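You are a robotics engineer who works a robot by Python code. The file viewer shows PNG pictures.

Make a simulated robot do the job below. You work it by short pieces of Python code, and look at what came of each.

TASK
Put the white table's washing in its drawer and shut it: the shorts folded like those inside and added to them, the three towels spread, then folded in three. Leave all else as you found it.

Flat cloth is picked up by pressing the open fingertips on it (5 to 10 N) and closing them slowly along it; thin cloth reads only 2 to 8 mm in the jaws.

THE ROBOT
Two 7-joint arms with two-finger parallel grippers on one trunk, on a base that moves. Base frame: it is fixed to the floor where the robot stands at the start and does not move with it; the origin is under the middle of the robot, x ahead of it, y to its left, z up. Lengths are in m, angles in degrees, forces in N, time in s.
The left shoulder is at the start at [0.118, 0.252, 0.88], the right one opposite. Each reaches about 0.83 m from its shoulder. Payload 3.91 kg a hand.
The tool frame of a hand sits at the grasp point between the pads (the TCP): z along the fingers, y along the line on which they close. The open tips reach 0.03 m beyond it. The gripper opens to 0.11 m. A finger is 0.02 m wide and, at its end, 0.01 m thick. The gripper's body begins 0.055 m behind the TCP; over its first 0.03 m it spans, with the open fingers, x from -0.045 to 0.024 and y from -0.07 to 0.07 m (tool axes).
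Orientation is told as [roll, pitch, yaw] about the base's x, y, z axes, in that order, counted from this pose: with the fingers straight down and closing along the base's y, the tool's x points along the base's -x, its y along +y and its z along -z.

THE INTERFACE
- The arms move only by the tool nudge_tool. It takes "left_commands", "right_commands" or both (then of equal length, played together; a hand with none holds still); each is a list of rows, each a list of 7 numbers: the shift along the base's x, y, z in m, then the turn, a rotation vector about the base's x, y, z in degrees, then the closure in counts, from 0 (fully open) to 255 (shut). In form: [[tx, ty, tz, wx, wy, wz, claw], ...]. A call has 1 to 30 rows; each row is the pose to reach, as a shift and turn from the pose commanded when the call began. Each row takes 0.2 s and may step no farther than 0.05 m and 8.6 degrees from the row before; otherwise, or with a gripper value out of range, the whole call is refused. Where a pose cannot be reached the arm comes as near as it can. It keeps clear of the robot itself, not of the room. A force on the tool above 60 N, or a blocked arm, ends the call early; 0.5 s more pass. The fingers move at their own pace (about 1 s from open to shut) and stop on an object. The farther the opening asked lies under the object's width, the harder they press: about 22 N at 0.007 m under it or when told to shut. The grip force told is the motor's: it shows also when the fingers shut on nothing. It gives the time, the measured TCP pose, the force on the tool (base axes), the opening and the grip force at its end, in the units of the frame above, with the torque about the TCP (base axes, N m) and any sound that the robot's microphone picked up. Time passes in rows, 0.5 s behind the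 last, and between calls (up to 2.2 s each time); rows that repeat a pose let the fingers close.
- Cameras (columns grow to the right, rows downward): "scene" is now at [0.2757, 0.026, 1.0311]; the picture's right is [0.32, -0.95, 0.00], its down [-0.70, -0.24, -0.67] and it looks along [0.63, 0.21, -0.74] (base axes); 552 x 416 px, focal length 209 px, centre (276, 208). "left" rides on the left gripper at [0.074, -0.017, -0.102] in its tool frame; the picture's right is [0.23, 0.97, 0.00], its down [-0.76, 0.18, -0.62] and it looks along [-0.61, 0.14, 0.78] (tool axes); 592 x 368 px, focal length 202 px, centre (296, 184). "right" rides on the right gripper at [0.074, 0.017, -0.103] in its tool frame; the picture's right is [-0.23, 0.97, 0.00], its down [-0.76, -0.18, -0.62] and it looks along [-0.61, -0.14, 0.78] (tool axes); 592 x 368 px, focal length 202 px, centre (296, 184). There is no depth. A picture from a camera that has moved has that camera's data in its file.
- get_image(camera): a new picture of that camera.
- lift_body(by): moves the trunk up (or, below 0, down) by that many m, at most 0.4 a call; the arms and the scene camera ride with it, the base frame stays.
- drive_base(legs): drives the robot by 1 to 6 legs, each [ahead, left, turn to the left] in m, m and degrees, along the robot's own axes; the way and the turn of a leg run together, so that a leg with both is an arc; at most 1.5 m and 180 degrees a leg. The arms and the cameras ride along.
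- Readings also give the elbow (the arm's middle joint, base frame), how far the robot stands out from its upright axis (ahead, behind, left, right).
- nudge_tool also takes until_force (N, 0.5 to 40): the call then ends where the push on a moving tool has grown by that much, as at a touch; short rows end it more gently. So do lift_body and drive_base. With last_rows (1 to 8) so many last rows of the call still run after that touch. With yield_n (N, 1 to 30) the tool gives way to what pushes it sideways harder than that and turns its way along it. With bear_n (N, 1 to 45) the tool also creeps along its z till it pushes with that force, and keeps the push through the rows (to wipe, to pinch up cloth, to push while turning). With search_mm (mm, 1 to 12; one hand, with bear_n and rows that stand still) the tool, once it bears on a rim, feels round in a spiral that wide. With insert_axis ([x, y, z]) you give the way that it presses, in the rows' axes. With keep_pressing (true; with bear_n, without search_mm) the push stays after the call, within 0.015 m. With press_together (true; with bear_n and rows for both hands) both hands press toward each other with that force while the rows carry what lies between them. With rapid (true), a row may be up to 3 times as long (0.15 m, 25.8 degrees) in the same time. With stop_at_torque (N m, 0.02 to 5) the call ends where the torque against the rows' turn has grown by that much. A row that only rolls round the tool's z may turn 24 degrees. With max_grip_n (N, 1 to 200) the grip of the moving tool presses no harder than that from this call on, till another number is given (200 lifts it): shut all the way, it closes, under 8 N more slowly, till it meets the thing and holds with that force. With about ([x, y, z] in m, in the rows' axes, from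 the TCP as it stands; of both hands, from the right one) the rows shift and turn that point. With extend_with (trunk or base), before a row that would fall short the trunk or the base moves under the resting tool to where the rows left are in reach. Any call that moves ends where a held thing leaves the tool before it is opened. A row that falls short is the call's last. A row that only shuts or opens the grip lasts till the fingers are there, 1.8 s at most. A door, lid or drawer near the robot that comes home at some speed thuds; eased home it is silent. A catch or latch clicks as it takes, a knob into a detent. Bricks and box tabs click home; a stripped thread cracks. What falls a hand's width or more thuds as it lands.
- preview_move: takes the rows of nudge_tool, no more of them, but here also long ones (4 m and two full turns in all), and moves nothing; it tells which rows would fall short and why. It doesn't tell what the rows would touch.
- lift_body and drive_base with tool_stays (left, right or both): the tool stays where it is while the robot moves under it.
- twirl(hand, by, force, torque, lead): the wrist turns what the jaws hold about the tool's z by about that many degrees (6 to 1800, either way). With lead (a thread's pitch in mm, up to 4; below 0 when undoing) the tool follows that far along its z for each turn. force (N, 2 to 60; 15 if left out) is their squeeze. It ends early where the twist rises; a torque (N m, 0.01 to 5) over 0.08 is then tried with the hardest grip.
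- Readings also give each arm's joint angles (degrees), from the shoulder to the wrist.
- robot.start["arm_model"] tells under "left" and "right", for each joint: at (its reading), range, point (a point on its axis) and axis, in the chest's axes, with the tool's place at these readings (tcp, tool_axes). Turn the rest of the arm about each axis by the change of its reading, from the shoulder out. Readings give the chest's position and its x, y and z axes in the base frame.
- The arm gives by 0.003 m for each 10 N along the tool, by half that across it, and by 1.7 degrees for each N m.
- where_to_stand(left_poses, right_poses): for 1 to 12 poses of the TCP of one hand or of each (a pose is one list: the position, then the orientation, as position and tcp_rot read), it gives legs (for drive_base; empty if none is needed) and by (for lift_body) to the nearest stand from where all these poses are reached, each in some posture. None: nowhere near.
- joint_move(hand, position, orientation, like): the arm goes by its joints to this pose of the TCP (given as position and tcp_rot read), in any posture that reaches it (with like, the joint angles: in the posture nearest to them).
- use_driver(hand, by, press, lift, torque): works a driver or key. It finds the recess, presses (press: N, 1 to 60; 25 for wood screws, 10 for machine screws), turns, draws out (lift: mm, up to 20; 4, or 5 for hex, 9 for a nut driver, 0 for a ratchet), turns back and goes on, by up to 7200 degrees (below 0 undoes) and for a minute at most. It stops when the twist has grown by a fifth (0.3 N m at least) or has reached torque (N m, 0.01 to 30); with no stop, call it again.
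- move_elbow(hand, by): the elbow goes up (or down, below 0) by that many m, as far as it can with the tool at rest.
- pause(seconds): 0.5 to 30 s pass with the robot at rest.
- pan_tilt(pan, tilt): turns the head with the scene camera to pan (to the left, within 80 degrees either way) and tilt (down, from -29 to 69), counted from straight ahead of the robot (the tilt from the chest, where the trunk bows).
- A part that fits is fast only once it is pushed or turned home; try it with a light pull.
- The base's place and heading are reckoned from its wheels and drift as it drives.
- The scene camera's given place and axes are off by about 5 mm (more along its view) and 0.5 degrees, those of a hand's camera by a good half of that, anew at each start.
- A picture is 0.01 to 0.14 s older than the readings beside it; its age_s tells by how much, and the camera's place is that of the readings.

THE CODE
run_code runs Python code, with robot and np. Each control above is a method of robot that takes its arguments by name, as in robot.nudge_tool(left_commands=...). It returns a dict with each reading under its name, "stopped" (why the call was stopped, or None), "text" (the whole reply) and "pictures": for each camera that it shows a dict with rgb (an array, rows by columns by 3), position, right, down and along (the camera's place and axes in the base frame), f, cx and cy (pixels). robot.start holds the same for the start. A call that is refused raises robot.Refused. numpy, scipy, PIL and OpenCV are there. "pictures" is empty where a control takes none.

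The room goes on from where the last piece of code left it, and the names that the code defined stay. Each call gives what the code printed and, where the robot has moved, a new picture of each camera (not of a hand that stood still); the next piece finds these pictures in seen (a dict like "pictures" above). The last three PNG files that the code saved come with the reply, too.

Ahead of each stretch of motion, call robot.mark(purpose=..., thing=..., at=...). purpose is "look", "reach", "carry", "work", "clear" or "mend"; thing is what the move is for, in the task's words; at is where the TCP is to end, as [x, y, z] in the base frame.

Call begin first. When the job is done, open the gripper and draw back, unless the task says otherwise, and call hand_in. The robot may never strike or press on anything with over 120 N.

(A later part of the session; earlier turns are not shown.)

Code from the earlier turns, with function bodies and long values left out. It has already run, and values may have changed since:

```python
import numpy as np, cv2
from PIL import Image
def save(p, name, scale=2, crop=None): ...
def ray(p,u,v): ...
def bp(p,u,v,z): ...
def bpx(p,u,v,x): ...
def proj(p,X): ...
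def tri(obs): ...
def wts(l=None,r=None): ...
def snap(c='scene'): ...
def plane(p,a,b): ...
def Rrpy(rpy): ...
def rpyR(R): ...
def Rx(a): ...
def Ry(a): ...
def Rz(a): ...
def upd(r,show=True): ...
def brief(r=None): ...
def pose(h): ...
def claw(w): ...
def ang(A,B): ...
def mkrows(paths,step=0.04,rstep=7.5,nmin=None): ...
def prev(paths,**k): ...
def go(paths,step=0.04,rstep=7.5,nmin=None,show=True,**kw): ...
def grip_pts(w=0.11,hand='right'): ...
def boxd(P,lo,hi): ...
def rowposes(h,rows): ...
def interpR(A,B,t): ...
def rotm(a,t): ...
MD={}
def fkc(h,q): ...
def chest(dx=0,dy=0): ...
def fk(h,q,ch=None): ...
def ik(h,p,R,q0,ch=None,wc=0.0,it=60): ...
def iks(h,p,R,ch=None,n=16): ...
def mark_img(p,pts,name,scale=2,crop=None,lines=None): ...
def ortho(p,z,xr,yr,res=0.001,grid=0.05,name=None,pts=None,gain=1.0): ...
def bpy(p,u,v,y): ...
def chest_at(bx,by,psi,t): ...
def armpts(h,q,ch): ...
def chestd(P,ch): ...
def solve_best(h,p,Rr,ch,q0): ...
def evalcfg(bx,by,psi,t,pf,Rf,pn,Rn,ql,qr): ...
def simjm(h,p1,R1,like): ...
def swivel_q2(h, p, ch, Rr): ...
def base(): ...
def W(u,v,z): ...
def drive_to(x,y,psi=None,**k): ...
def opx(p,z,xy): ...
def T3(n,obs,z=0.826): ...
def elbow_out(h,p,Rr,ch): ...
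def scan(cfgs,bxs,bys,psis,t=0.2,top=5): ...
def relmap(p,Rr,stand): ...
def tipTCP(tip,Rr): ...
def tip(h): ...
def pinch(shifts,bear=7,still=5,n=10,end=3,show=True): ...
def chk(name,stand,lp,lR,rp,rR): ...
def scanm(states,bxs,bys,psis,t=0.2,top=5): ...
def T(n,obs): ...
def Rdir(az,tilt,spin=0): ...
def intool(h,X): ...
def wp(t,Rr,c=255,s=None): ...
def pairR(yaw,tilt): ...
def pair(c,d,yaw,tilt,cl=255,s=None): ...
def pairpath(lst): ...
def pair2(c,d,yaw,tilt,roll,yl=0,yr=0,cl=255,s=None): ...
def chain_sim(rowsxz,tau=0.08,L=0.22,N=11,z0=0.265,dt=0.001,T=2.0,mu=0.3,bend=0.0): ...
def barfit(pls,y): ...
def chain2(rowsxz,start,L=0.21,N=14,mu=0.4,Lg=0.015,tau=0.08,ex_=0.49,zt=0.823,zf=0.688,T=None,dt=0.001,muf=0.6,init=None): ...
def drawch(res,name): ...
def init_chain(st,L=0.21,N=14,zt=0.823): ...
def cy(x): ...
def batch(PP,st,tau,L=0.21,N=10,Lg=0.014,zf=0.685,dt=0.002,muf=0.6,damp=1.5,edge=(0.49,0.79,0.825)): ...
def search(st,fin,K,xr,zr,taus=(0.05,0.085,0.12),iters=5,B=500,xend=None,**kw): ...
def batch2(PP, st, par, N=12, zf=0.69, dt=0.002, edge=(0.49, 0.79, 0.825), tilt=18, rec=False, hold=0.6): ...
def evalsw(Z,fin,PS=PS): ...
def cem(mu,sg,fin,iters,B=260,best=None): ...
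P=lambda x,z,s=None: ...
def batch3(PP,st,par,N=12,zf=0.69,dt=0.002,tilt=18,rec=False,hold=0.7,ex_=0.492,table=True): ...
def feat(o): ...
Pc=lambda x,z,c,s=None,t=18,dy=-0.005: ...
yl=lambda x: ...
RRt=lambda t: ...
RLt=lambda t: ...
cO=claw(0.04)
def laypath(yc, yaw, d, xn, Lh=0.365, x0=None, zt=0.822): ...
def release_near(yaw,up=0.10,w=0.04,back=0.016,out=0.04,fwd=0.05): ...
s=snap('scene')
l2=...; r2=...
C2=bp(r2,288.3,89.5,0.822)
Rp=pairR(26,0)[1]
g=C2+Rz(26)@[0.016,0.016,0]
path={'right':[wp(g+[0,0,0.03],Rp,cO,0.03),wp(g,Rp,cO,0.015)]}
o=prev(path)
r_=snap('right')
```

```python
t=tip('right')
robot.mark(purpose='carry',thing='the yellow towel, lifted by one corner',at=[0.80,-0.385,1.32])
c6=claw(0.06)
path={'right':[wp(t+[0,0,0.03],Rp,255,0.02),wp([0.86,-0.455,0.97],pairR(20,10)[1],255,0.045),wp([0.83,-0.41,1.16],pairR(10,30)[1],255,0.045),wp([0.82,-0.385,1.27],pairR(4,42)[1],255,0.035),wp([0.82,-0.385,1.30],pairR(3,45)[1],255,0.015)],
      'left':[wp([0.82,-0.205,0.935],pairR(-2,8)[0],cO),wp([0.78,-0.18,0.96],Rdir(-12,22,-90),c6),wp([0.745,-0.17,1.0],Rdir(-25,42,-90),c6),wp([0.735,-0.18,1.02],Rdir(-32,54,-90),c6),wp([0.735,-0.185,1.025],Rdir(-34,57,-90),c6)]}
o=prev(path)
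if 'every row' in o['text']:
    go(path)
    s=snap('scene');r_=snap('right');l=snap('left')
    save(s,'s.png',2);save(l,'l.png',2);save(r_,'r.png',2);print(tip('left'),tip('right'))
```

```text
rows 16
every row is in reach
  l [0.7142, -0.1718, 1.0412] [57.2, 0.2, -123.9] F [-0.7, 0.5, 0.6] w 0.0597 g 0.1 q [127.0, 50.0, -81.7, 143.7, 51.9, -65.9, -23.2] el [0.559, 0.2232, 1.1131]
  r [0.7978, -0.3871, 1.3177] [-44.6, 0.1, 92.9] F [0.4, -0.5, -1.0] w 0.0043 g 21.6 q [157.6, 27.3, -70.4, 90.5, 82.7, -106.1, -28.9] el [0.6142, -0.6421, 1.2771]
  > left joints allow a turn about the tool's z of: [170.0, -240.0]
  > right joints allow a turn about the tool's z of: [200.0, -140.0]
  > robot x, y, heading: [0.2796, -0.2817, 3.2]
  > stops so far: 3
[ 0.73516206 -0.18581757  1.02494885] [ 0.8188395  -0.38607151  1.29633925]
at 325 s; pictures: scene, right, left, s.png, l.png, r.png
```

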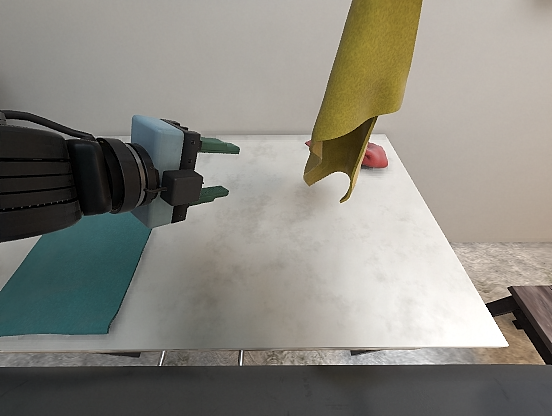

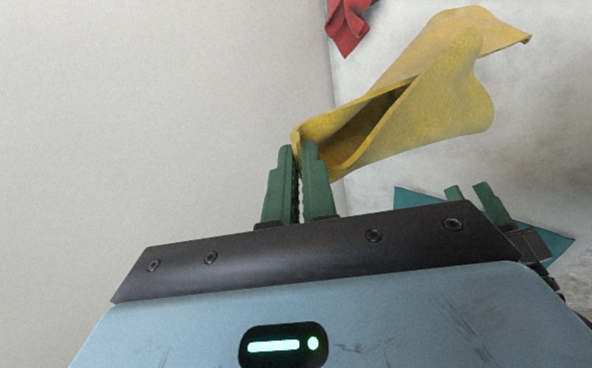

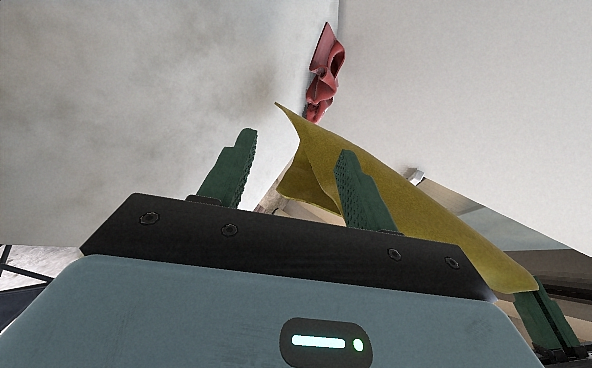

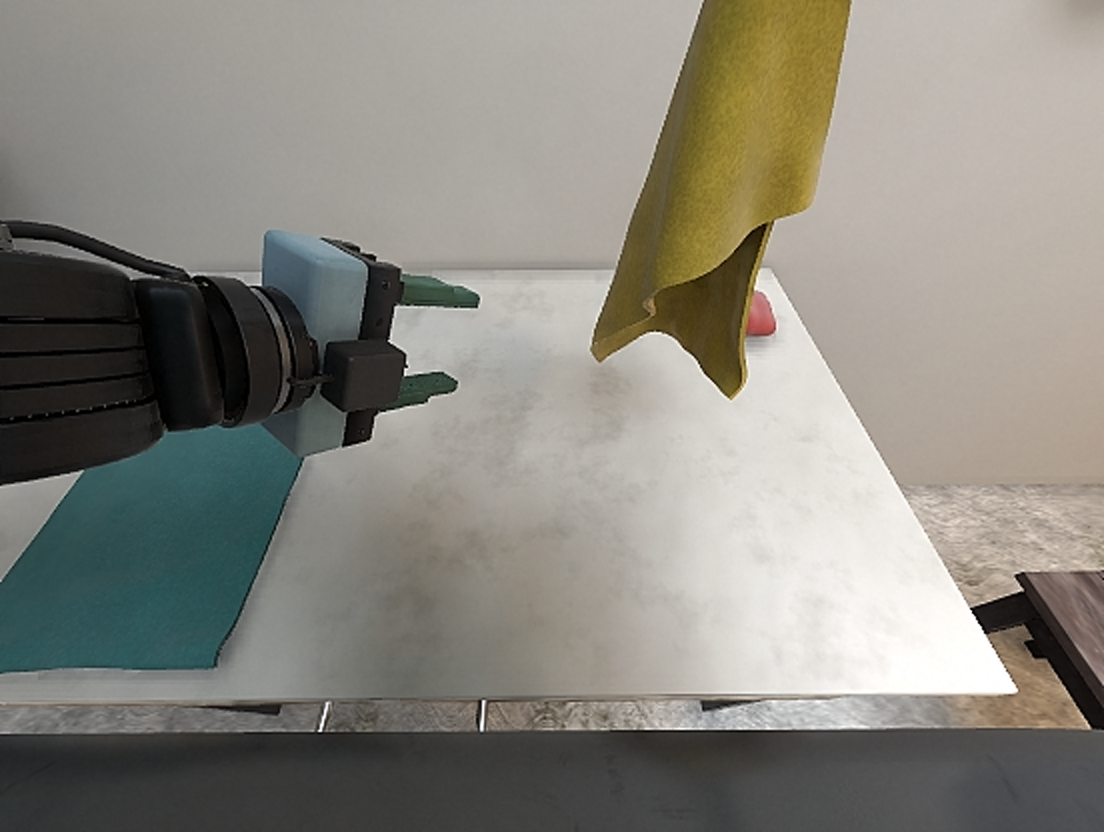

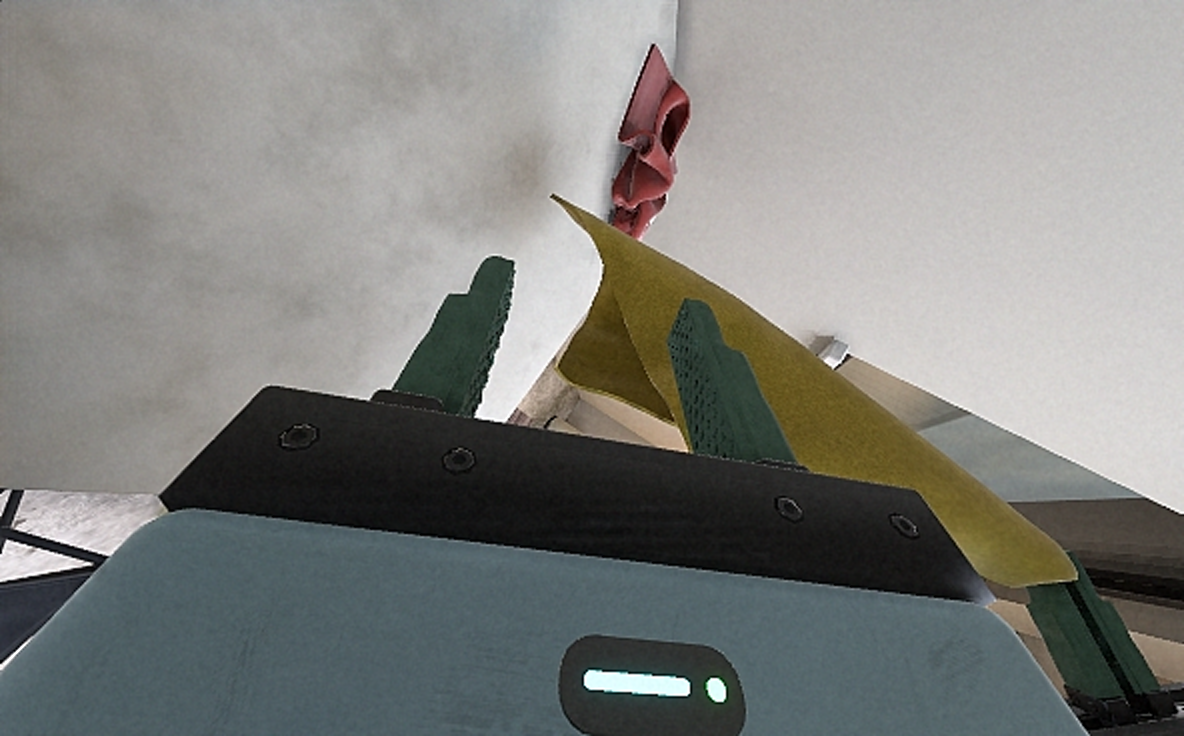

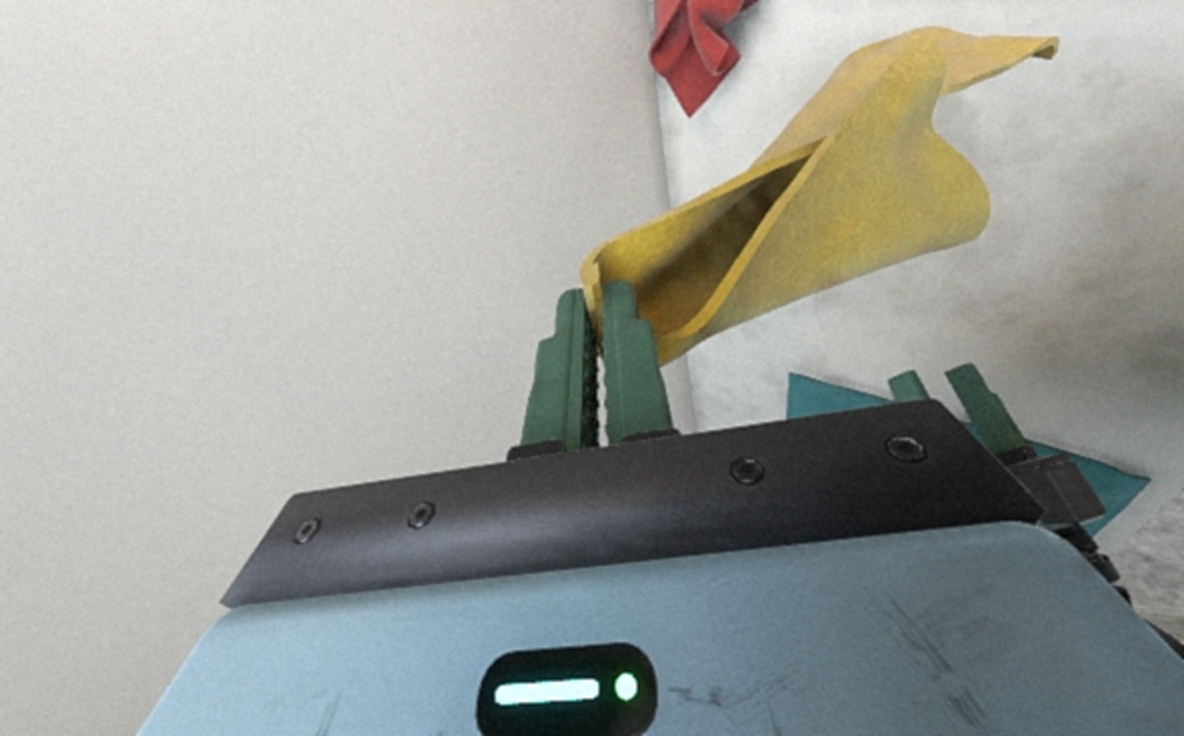

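```python
s=snap('scene');r_=snap('right');l=snap('left')
save(s,'s.png',5,crop=(280,0,450,215));save(r_,'r.png',4,crop=(270,0,550,200))
T('long',[(s,341,202),(r_,528,21)])
T('diag',[(s,304,184),(l,276,97)])
for uv in [(402,108),(398,112),(380,116)]:
    for w in [(470,7),(460,15),(470,28),(480,35),(494,105)]:
        T(str((uv,w)),[(s,*uv),(r_,*w)])
```

```text
long [ 0.7472 -0.389   0.9299] [[4.6, 2.9], [-9.2, 8.7]]
diag [ 0.8697 -0.3194  0.8648] [[0.2, -1.8], [-2.5, 0.5]]
((402, 108), (470, 7)) [ 0.7791 -0.4323  1.1001] [[4.7, 2.4], [-7.7, 9.3]]
((402, 108), (460, 15)) [ 0.7833 -0.4306  1.0996] [[2.2, 1.3], [-3.6, 4.3]]
((402, 108), (470, 28)) [ 0.7704 -0.422   1.1065] [[1.3, 0.8], [-2.1, 2.4]]
((402, 108), (480, 35)) [ 0.7607 -0.4168  1.1112] [[1.3, 0.8], [-2.3, 2.4]]
((402, 108), (494, 105)) [ 0.7221 -0.3811  1.138 ] [[-9.1, -7.2], [17.1, -12.2]]
((398, 112), (470, 7)) [ 0.7808 -0.4311  1.0932] [[5.0, 2.6], [-8.1, 9.8]]
((398, 112), (460, 15)) [ 0.7852 -0.4293  1.0926] [[2.5, 1.4], [-4.0, 4.8]]
((398, 112), (470, 28)) [ 0.7719 -0.4206  1.1   ] [[1.6, 0.9], [-2.6, 2.9]]
((398, 112), (480, 35)) [ 0.7619 -0.4154  1.105 ] [[1.6, 1.0], [-2.8, 2.9]]
((398, 112), (494, 105)) [ 0.7224 -0.3792  1.1334] [[-8.9, -7.0], [16.6, -11.9]]
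((380, 116), (470, 7)) [ 0.788  -0.4216  1.0793] [[10.4, 5.1], [-15.4, 20.1]]
((380, 116), (460, 15)) [ 0.7931 -0.4197  1.0779] [[7.7, 4.1], [-11.3, 14.7]]
((380, 116), (470, 28)) [ 0.7789 -0.4111  1.0861] [[6.7, 3.7], [-10.3, 12.2]]
((380, 116), (480, 35)) [ 0.7681 -0.4059  1.0919] [[6.7, 3.8], [-10.7, 11.9]]
((380, 116), (494, 105)) [ 0.7266 -0.3698  1.1225] [[-4.4, -3.4], [7.7, -5.9]]
at 328 s; pictures: s.png, r.png
```

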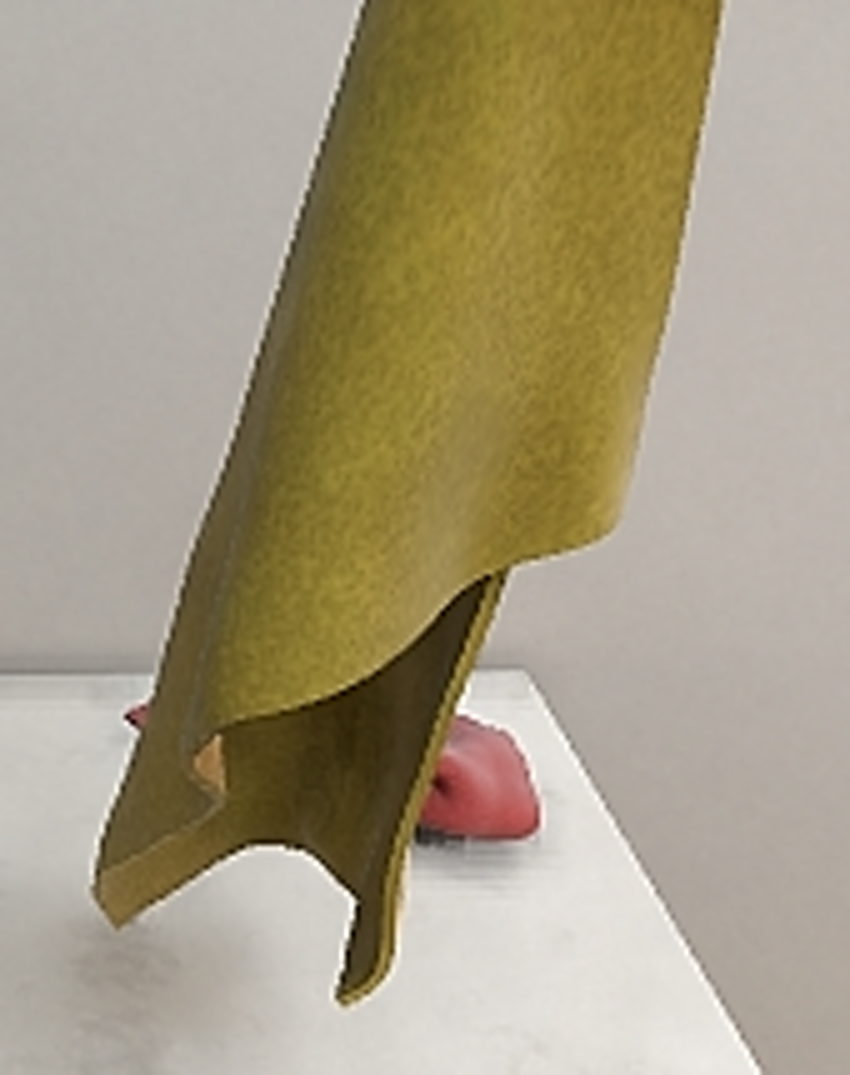

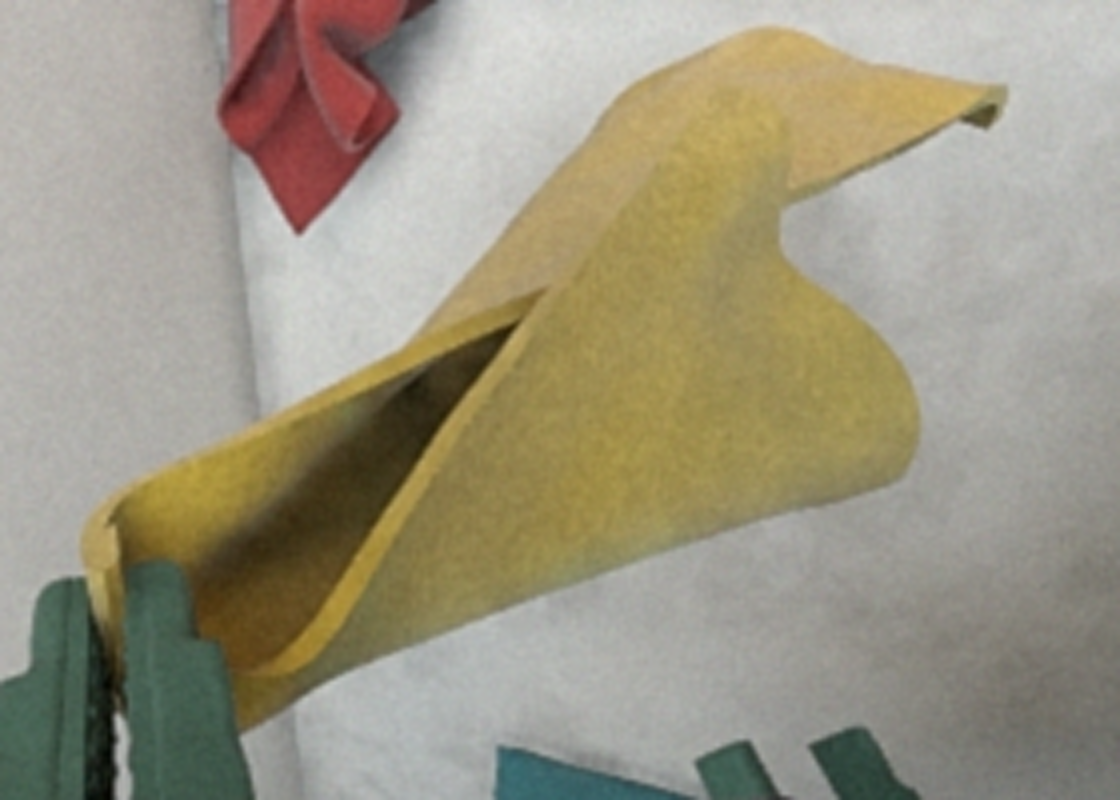

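```python
def epi(pa,uv,pb,name=None,rng_=(0.12,0.7),scale=2,im=None,col=(255,0,0)):
    d=ray(pa,*uv);d/=np.linalg.norm(d);o=np.array(pa['position'])
    if im is None: im=cv2.resize(pb['rgb'],None,fx=scale,fy=scale,interpolation=cv2.INTER_CUBIC).copy()
    for t in np.arange(*rng_,0.01):
        X=o+d*t
        if (X-np.array(pb['position']))@np.array(pb['along'])<0.02: continue
        u=proj(pb,X)*scale;cv2.circle(im,(int(u[0]),int(u[1])),1,col,-1)
    return im
imR=imL=None
for uv,col in [((403,104),(255,0,0)),((349,200.5),(0,0,255)),((304,185),(0,160,0)),((332,169),(255,0,255)),((351,181),(0,200,200)),((322,147),(0,0,0))]:
    imR=epi(s,uv,r_,im=imR,col=col,scale=3);imL=epi(s,uv,l,im=imL,col=col,scale=3)
Image.fromarray(imR[:600,800:1776]).save('r.png');Image.fromarray(imL[200:1000,700:1776]).save('l.png')
```

```text
at 328 s; pictures: r.png, l.png
```

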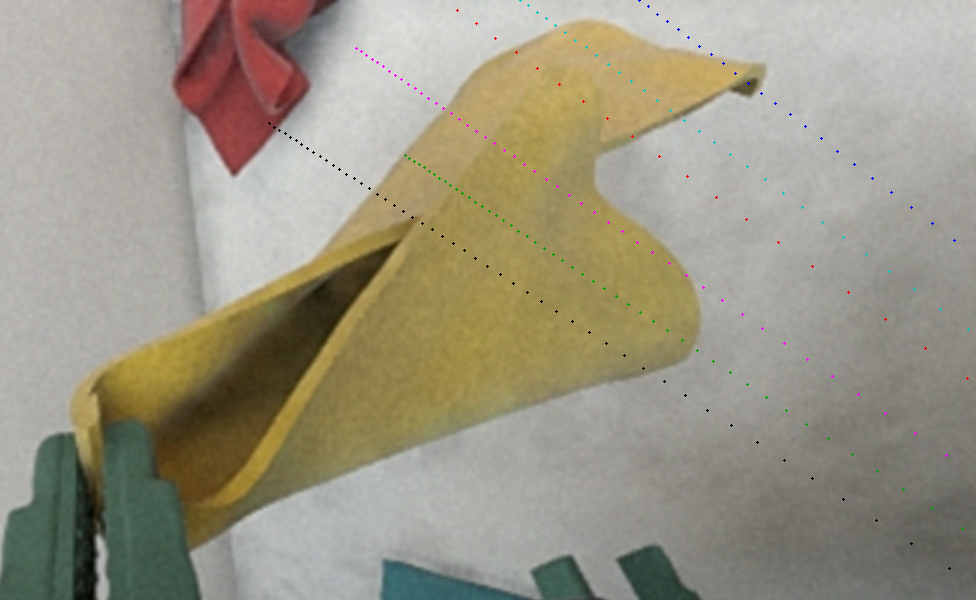

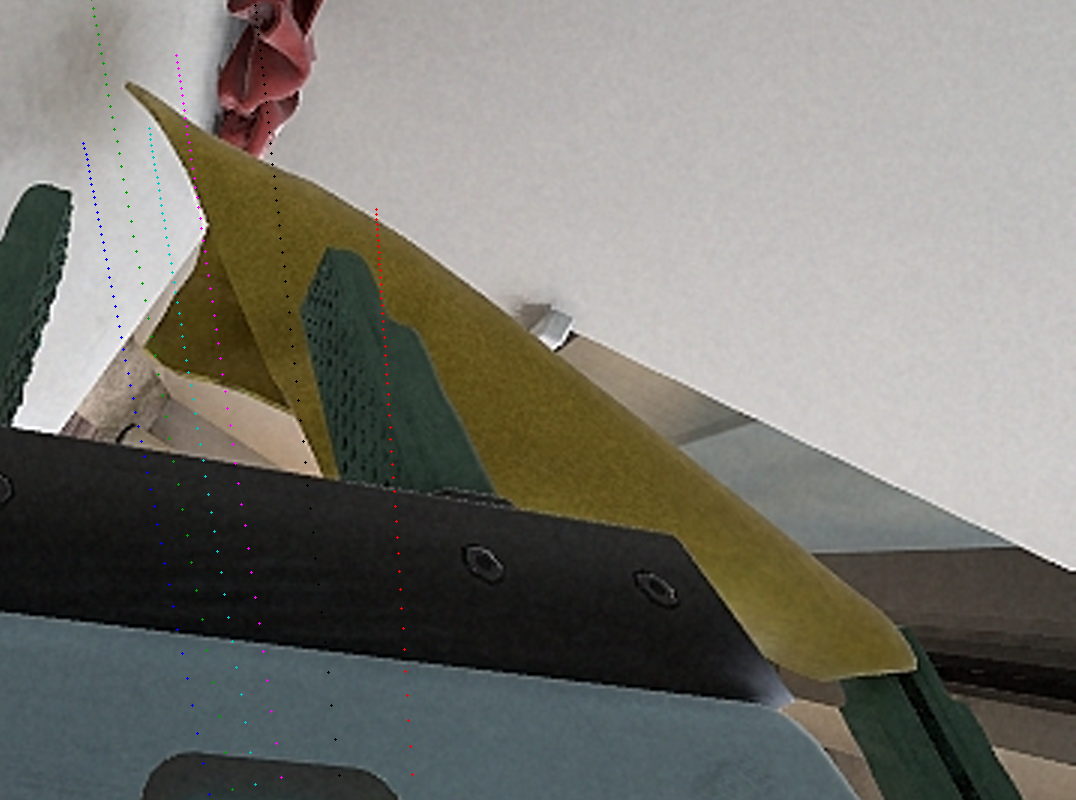

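```python
E=T('E',[(s,349,200.5),(r_,517,27),(l,281,182)])
D=T('D',[(s,304,185),(l,275.5,95)])
S=T('S',[(s,403,104),(r_,450,25)])
T('arch',[(s,332,169),(l,302,142)]);T('kink',[(s,351,181),(r_,458,7),(l,292,160)])
print(tip('right'),np.linalg.norm(S-tip('right')),np.linalg.norm(E-tip('right')),np.linalg.norm(D-tip('right')))
print(MD['right']['rng'],MD['left']['rng'])
```

```text
E [ 0.7548 -0.3934  0.9403] [[-0.2, -2.1], [-5.8, 1.1], [-3.9, 3.1]]
D [ 0.8728 -0.3201  0.8597] [[0.2, -2.2], [-3.1, 0.6]]
S [ 0.7862 -0.4273  1.1052] [[0.1, 0.1], [-0.2, 0.3]]
arch [ 0.8442 -0.3722  0.936 ] [[0.0, -0.6], [-0.8, 0.1]]
kink [ 0.8257 -0.4199  0.9196] [[2.3, -0.4], [0.7, 2.4], [-0.3, -1.4]]
[ 0.8188395  -0.38607151  1.29633925] 0.19821903517358866 0.3617793759922905 0.44485072332853176
[[ -66.  170.]
 [ -23.  147.]
 [-147.  147.]
 [   2.  144.]
 [-164.  164.]
 [-115.  115.]
 [-172.  172.]] [[ -66.  170.]
 [ -23.  147.]
 [-147.  147.]
 [   2.  144.]
 [-164.  164.]
 [-115.  115.]
 [-172.  172.]]
at 328 s; pictures: none, as the robot has not moved
```

```python
robot.mark(purpose='carry',thing='the yellow towel, to the middle of the table',at=[0.63,-0.19,1.30])
drive_to(0.19,-0.17,3)
b,ps=base()
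# turn the hanging towel so the lower edge opens toward me, and take the left hand aside
pr=[wp([0.68,-0.22,1.29],pairR(30,43)[1],255,0.025),wp([0.655,-0.175,1.283],pairR(55,42)[1],255,0.018)]
pl=[wp([0.63,0.0,1.0],Rdir(-12,30,-90),cO),wp([0.62,0.05,0.98],pairR(3,10)[0],cO)]
path={'left':pl,'right':pr}
o=prev(path)
if 'every row' in o['text']:
    go(path)
    s=snap('scene');r_=snap('right');l=snap('left')
    save(s,'s.png',2);save(l,'l.png',2);save(r_,'r.png',2);print(tip('left'),tip('right'))
```

```text
l [0.6279, -0.0609, 1.0411] [57.2, 0.2, -124.1] F [-0.3, 0.4, 0.6] w 0.0597 g 0.1 q [127.0, 50.0, -81.7, 143.7, 52.0, -65.9, -23.3] el [0.473, 0.3351, 1.1139]
  r [0.7114, -0.277, 1.317] [-44.5, 0.0, 92.8] F [0.2, -0.5, -0.8] w 0.0043 g 22.2 q [157.5, 27.3, -70.4, 90.5, 82.7, -106.2, -28.8] el [0.527, -0.5309, 1.2761]
  > robot x, y, heading: [0.1924, -0.1686, 3.3]
  > stops so far: 3
rows 9
every row is in reach
  l [0.6137, 0.0509, 1.01] [10.3, -0.1, -87.1] F [-0.8, 0.0, 0.2] w 0.0406 g 0.1 q [134.7, 49.5, -83.7, 124.9, 97.0, -95.9, -14.2] el [0.4691, 0.3331, 1.1429]
  r [0.6428, -0.1898, 1.3049] [-42.1, 0.2, 145.2] F [0.0, -0.5, -0.7] w 0.0043 g 22.1 q [147.2, 25.2, -55.1, 94.0, 101.0, -93.7, -62.1] el [0.556, -0.521, 1.2371]
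  > left joints allow a turn about the tool's z of: [150.0, -190.0]
  > right joints allow a turn about the tool's z of: [80.0, -110.0]
  > robot x, y, heading: [0.1921, -0.1682, 3.3]
  > stops so far: 3
[0.6190598  0.05111993 0.98048349] [ 0.65434245 -0.17332874  1.28264086]
at 334 s; pictures: scene, right, left, s.png, l.png, r.png
```

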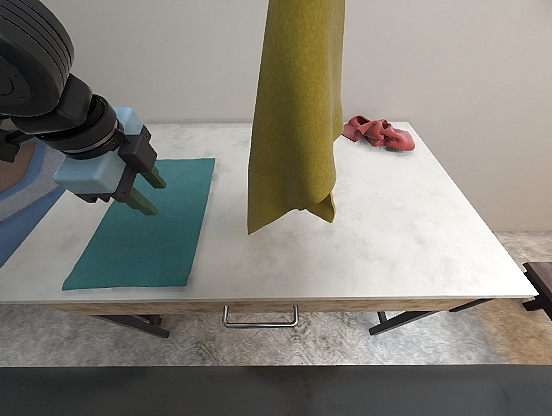

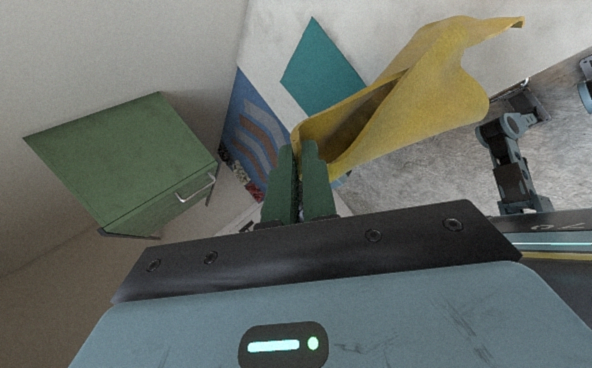

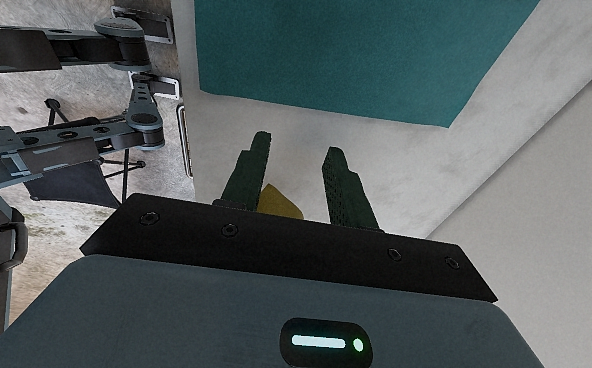

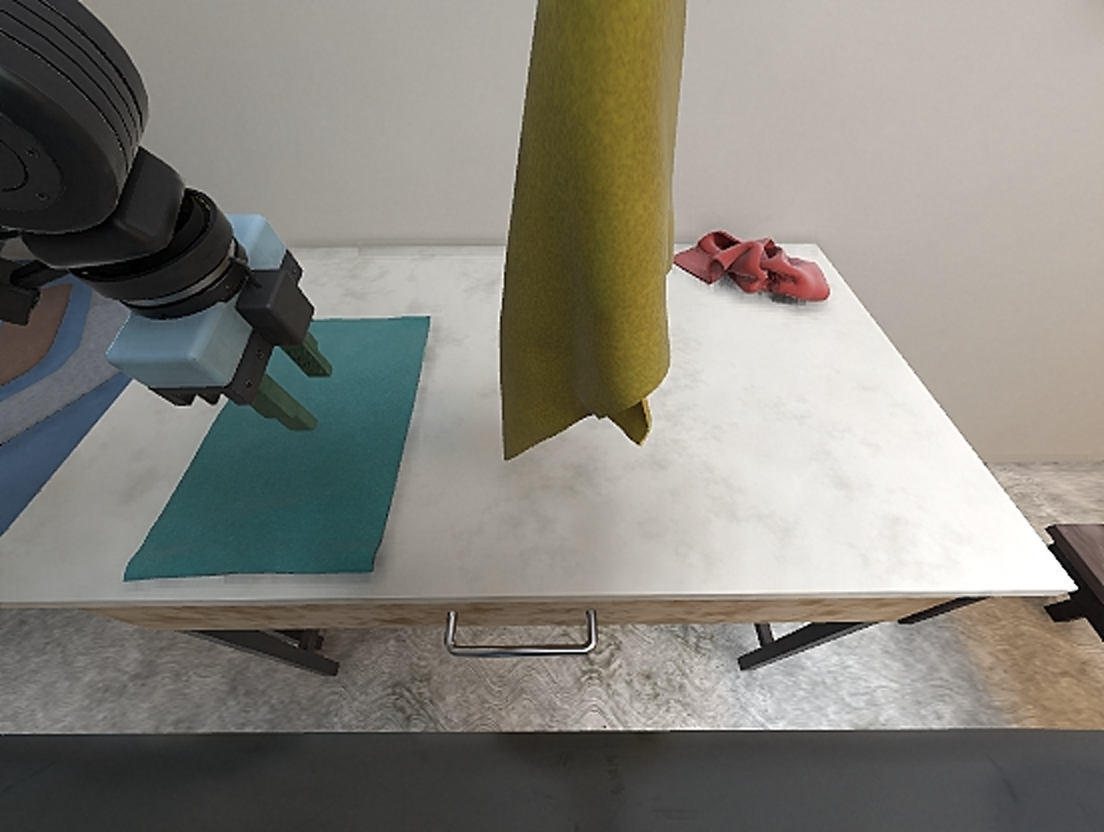

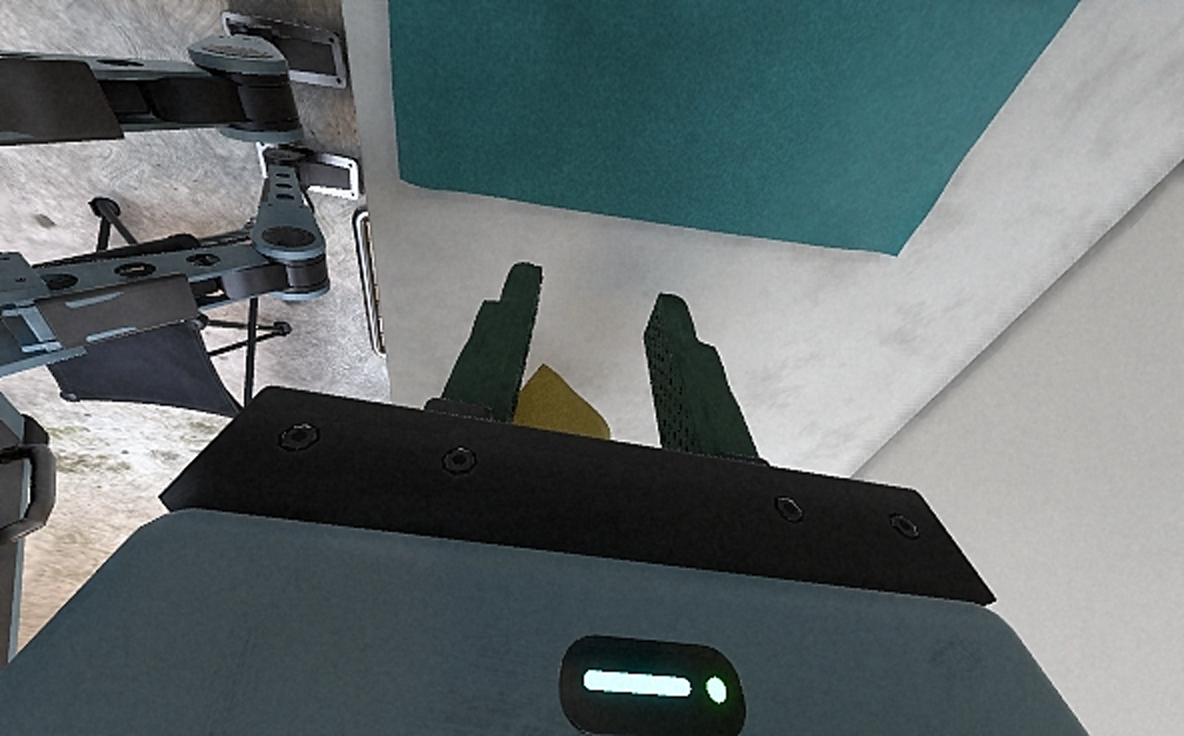

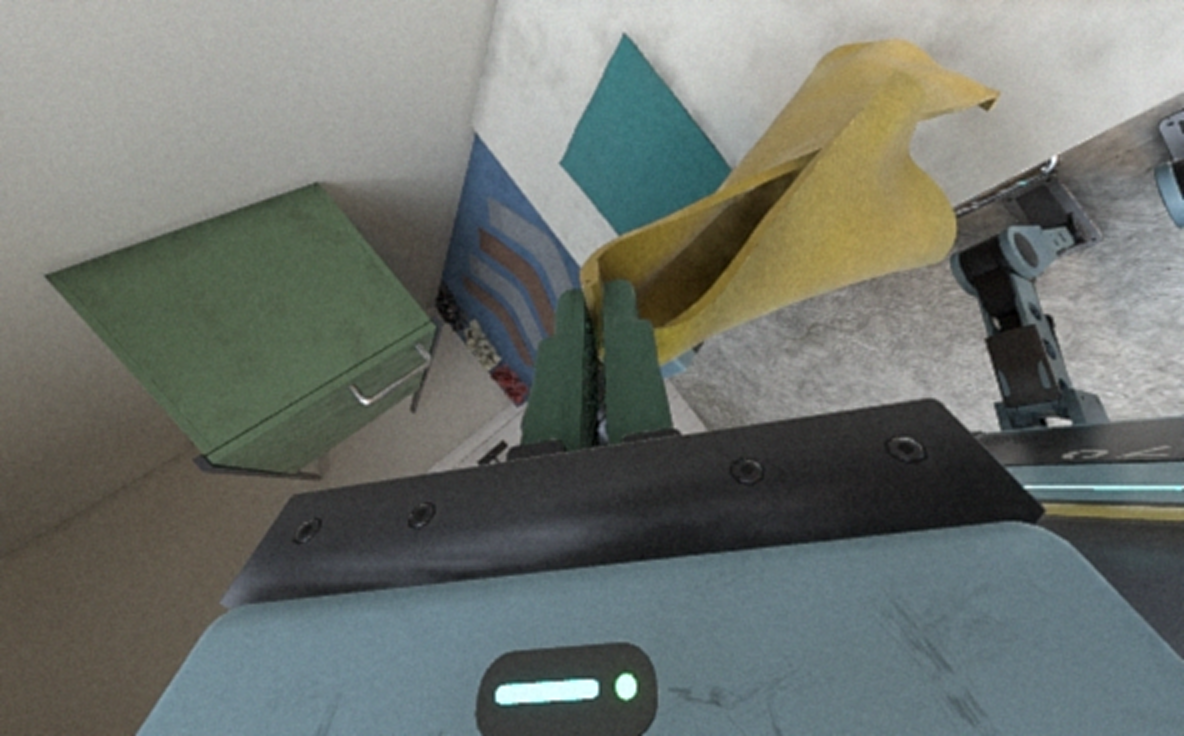

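```python
Rl=lambda t:pairR(55,t)[1]
pr=[wp([0.675,-0.175,1.252],Rl(42),255,0.015),wp([0.725,-0.177,1.212],Rl(42),255,0.025),wp([0.80,-0.18,1.143],Rl(44),255,0.03),wp([0.88,-0.183,1.058],Rl(46),255,0.03),wp([0.945,-0.186,0.975],pairR(50,50)[1],255,0.028)]
path={'right':pr}
o=prev(path)
if 'every row' in o['text']:
    robot.mark(purpose='work',thing="the yellow towel, its lower edge laid open",at=list(map(float,pr[-1][0])))
    go(path)
    s=snap('scene');r_=snap('right');l=snap('left')
    save(s,'s.png',5,crop=(190,100,400,290));save(l,'l.png',2);save(r_,'r.png',2);print(tip('left'),tip('right'))
```

```text
rows 18
every row is in reach
  l [0.6137, 0.0508, 1.0096] [9.9, -0.1, -87.1] F [-0.7, -0.1, 0.0] w 0.0406 g 0.1 q [134.5, 49.3, -83.8, 124.6, 97.3, -95.9, -14.4] el [0.4699, 0.3319, 1.143]
  r [0.9298, -0.2039, 0.9949] [-50.1, -0.2, 139.9] F [-0.2, -0.2, -0.5] w 0.0043 g 22.2 q [112.1, 22.5, -66.8, 66.6, 80.3, -54.9, -97.5] el [0.599, -0.501, 1.0472]
  > right joints allow a turn about the tool's z of: [300.0, -70.0]
  > robot x, y, heading: [0.192, -0.1682, 3.3]
  > stops so far: 3
[0.61885388 0.05100944 0.98004677] [ 0.94457309 -0.1862521   0.97565663]
at 341 s; pictures: scene, right, s.png, l.png, r.png
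```

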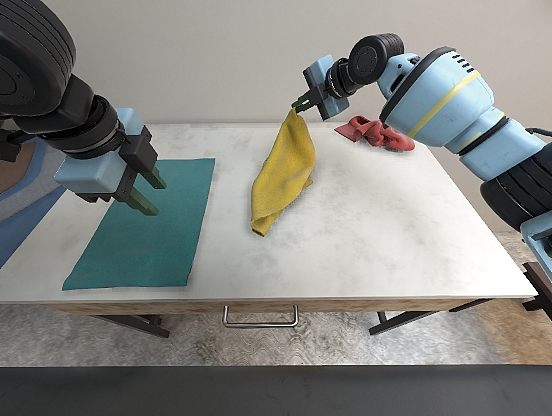

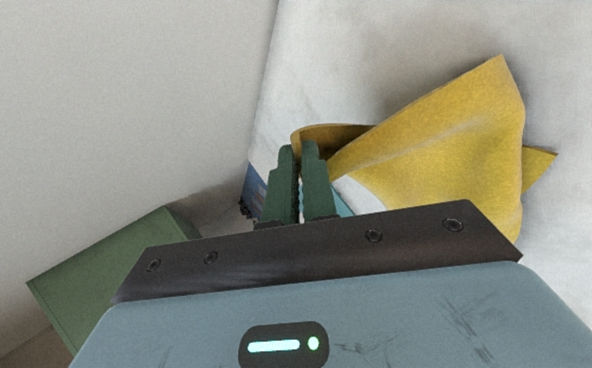

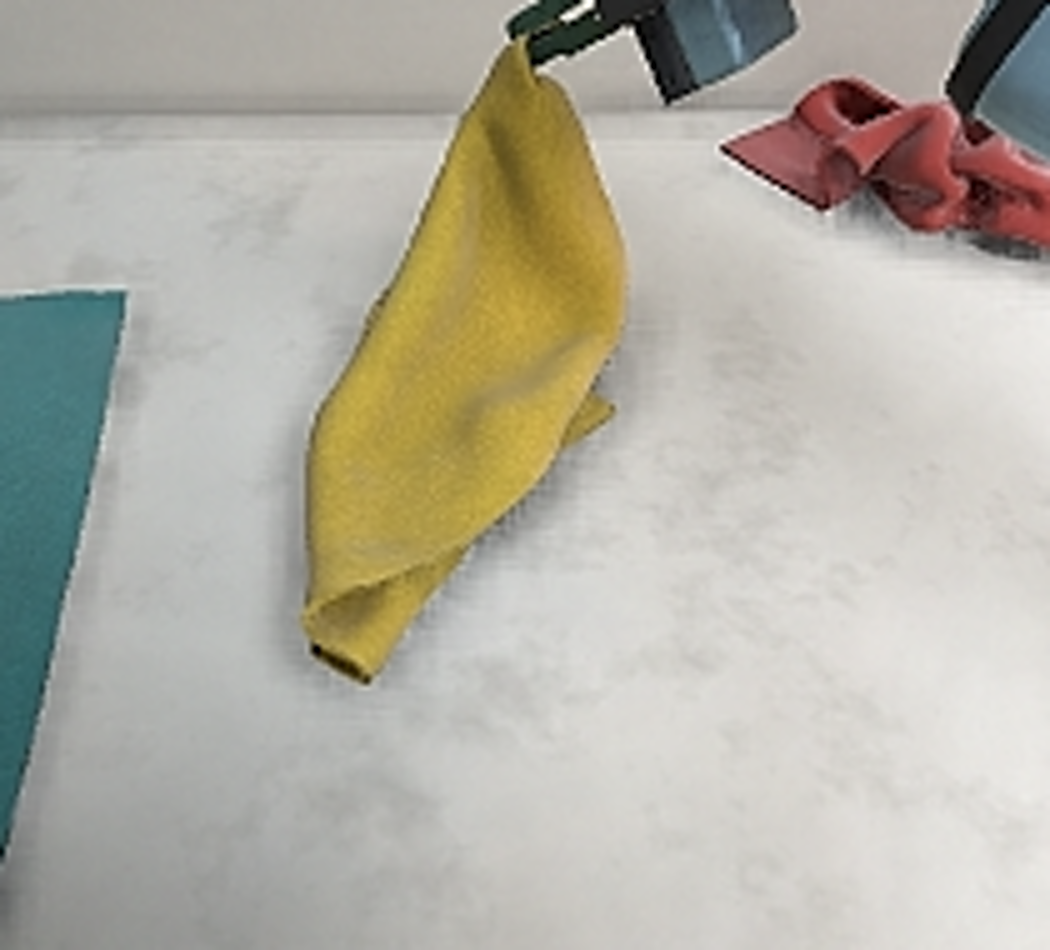

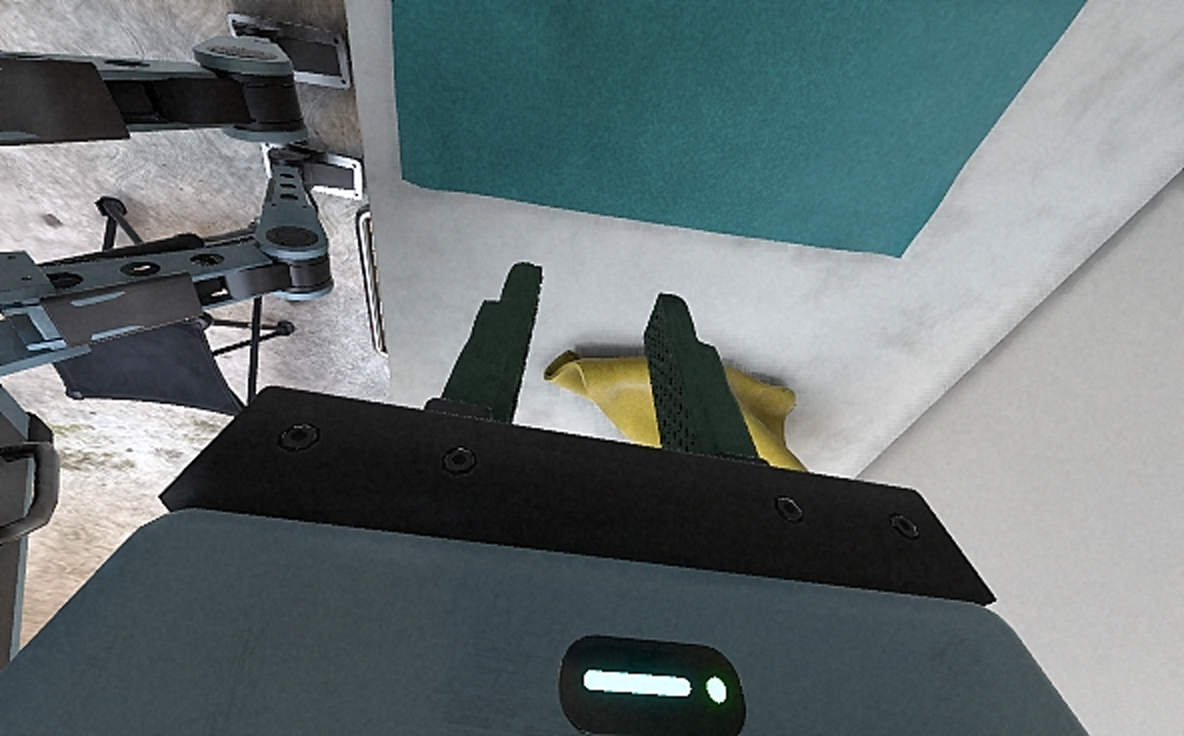

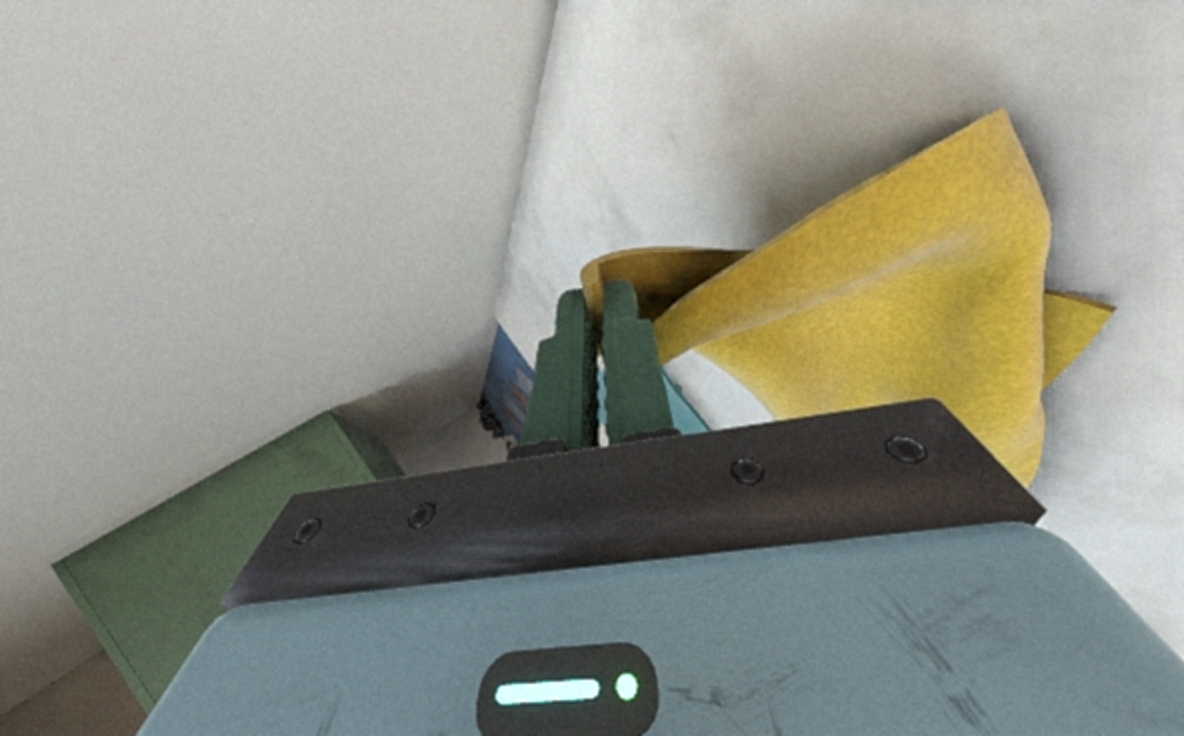

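```python
s=snap('scene');r_=snap('right')
im=None
for uv,col in [((315.5,155),(255,0,0)),((315,165),(0,0,255)),((312.5,181.5),(0,160,0)),((311,174),(255,0,255))]:
    im=epi(s,uv,r_,im=im,col=col,scale=3,rng_=(0.3,0.8))
Image.fromarray(im[60:900,800:1776]).save('r.png')
im=None
for uv,col in [((501,54.5),(255,0,0)),((524,108),(0,0,255)),((557,154),(0,160,0))]:
    im=epi(r_,uv,s,im=im,col=col,scale=6,rng_=(0.1,0.45))
Image.fromarray(im[540:1500,1350:2250]).save('s.png')
print(bp(s,312.5,181.5,0.821),bp(r_,557,154,0.821))
```

```text
[ 0.83040363 -0.2379964   0.821     ] [ 0.8271696 -0.2477975  0.821    ]
at 341 s; pictures: r.png, s.png
```

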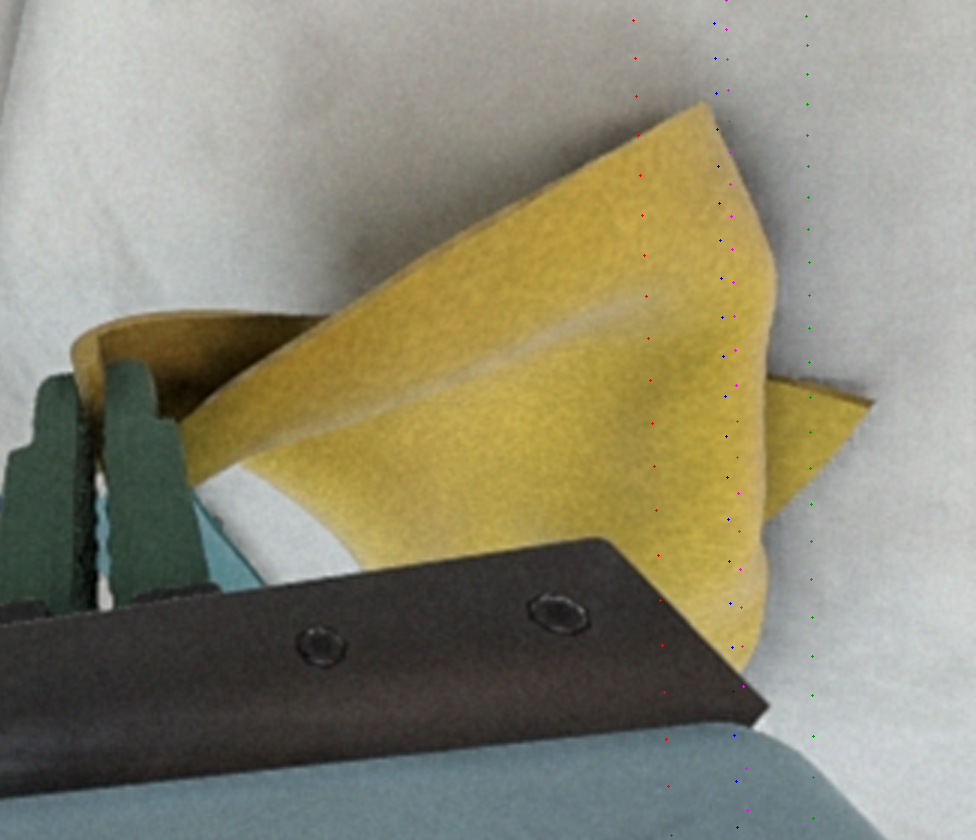

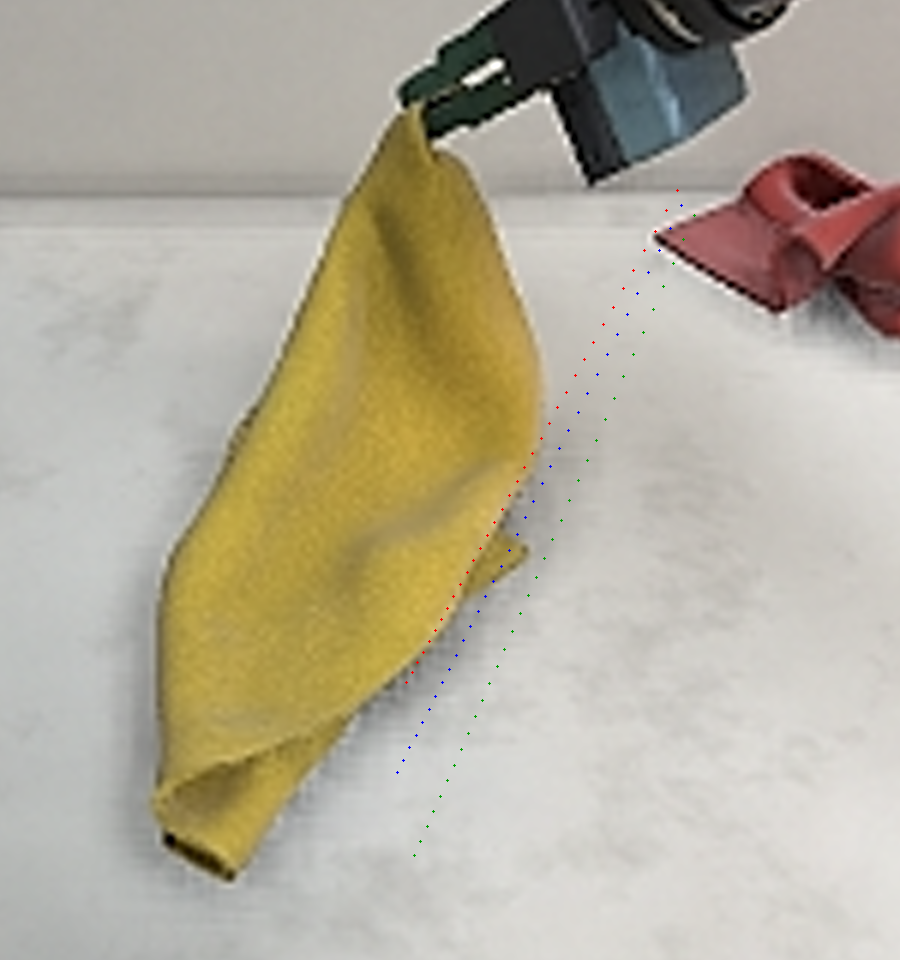

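```python
pr=[wp([0.86,-0.183,1.08],pairR(45,46)[1],255,0.045),wp([0.74,-0.195,1.22],pairR(32,42)[1],255,0.045),wp([0.66,-0.21,1.285],pairR(22,40)[1],255,0.035),wp([0.615,-0.22,1.29],pairR(18,38)[1],255,0.015)]
path={'right':pr}
o=prev(path)
if 'every row' in o['text']:
    robot.mark(purpose='mend',thing="the yellow towel, its lowest corner rolled under",at=list(map(float,pr[-1][0])))
    go(path)
    s=snap('scene');r_=snap('right');l=snap('left')
    save(s,'s.png',2);save(l,'l.png',2);save(r_,'r.png',2);print(tip('left'),tip('right'))
```

```text
rows 16
right hand would fall short: row 12, 13, 14, 15, 16 (row 12: the arm would meet the robot's body; short by 0.022 m and 2.0 degrees; the last pose is in reach with the trunk moved by 0.15 m; with extend_with the robot looks for a place from which the rows are in reach)
at 341 s; pictures: scene
```

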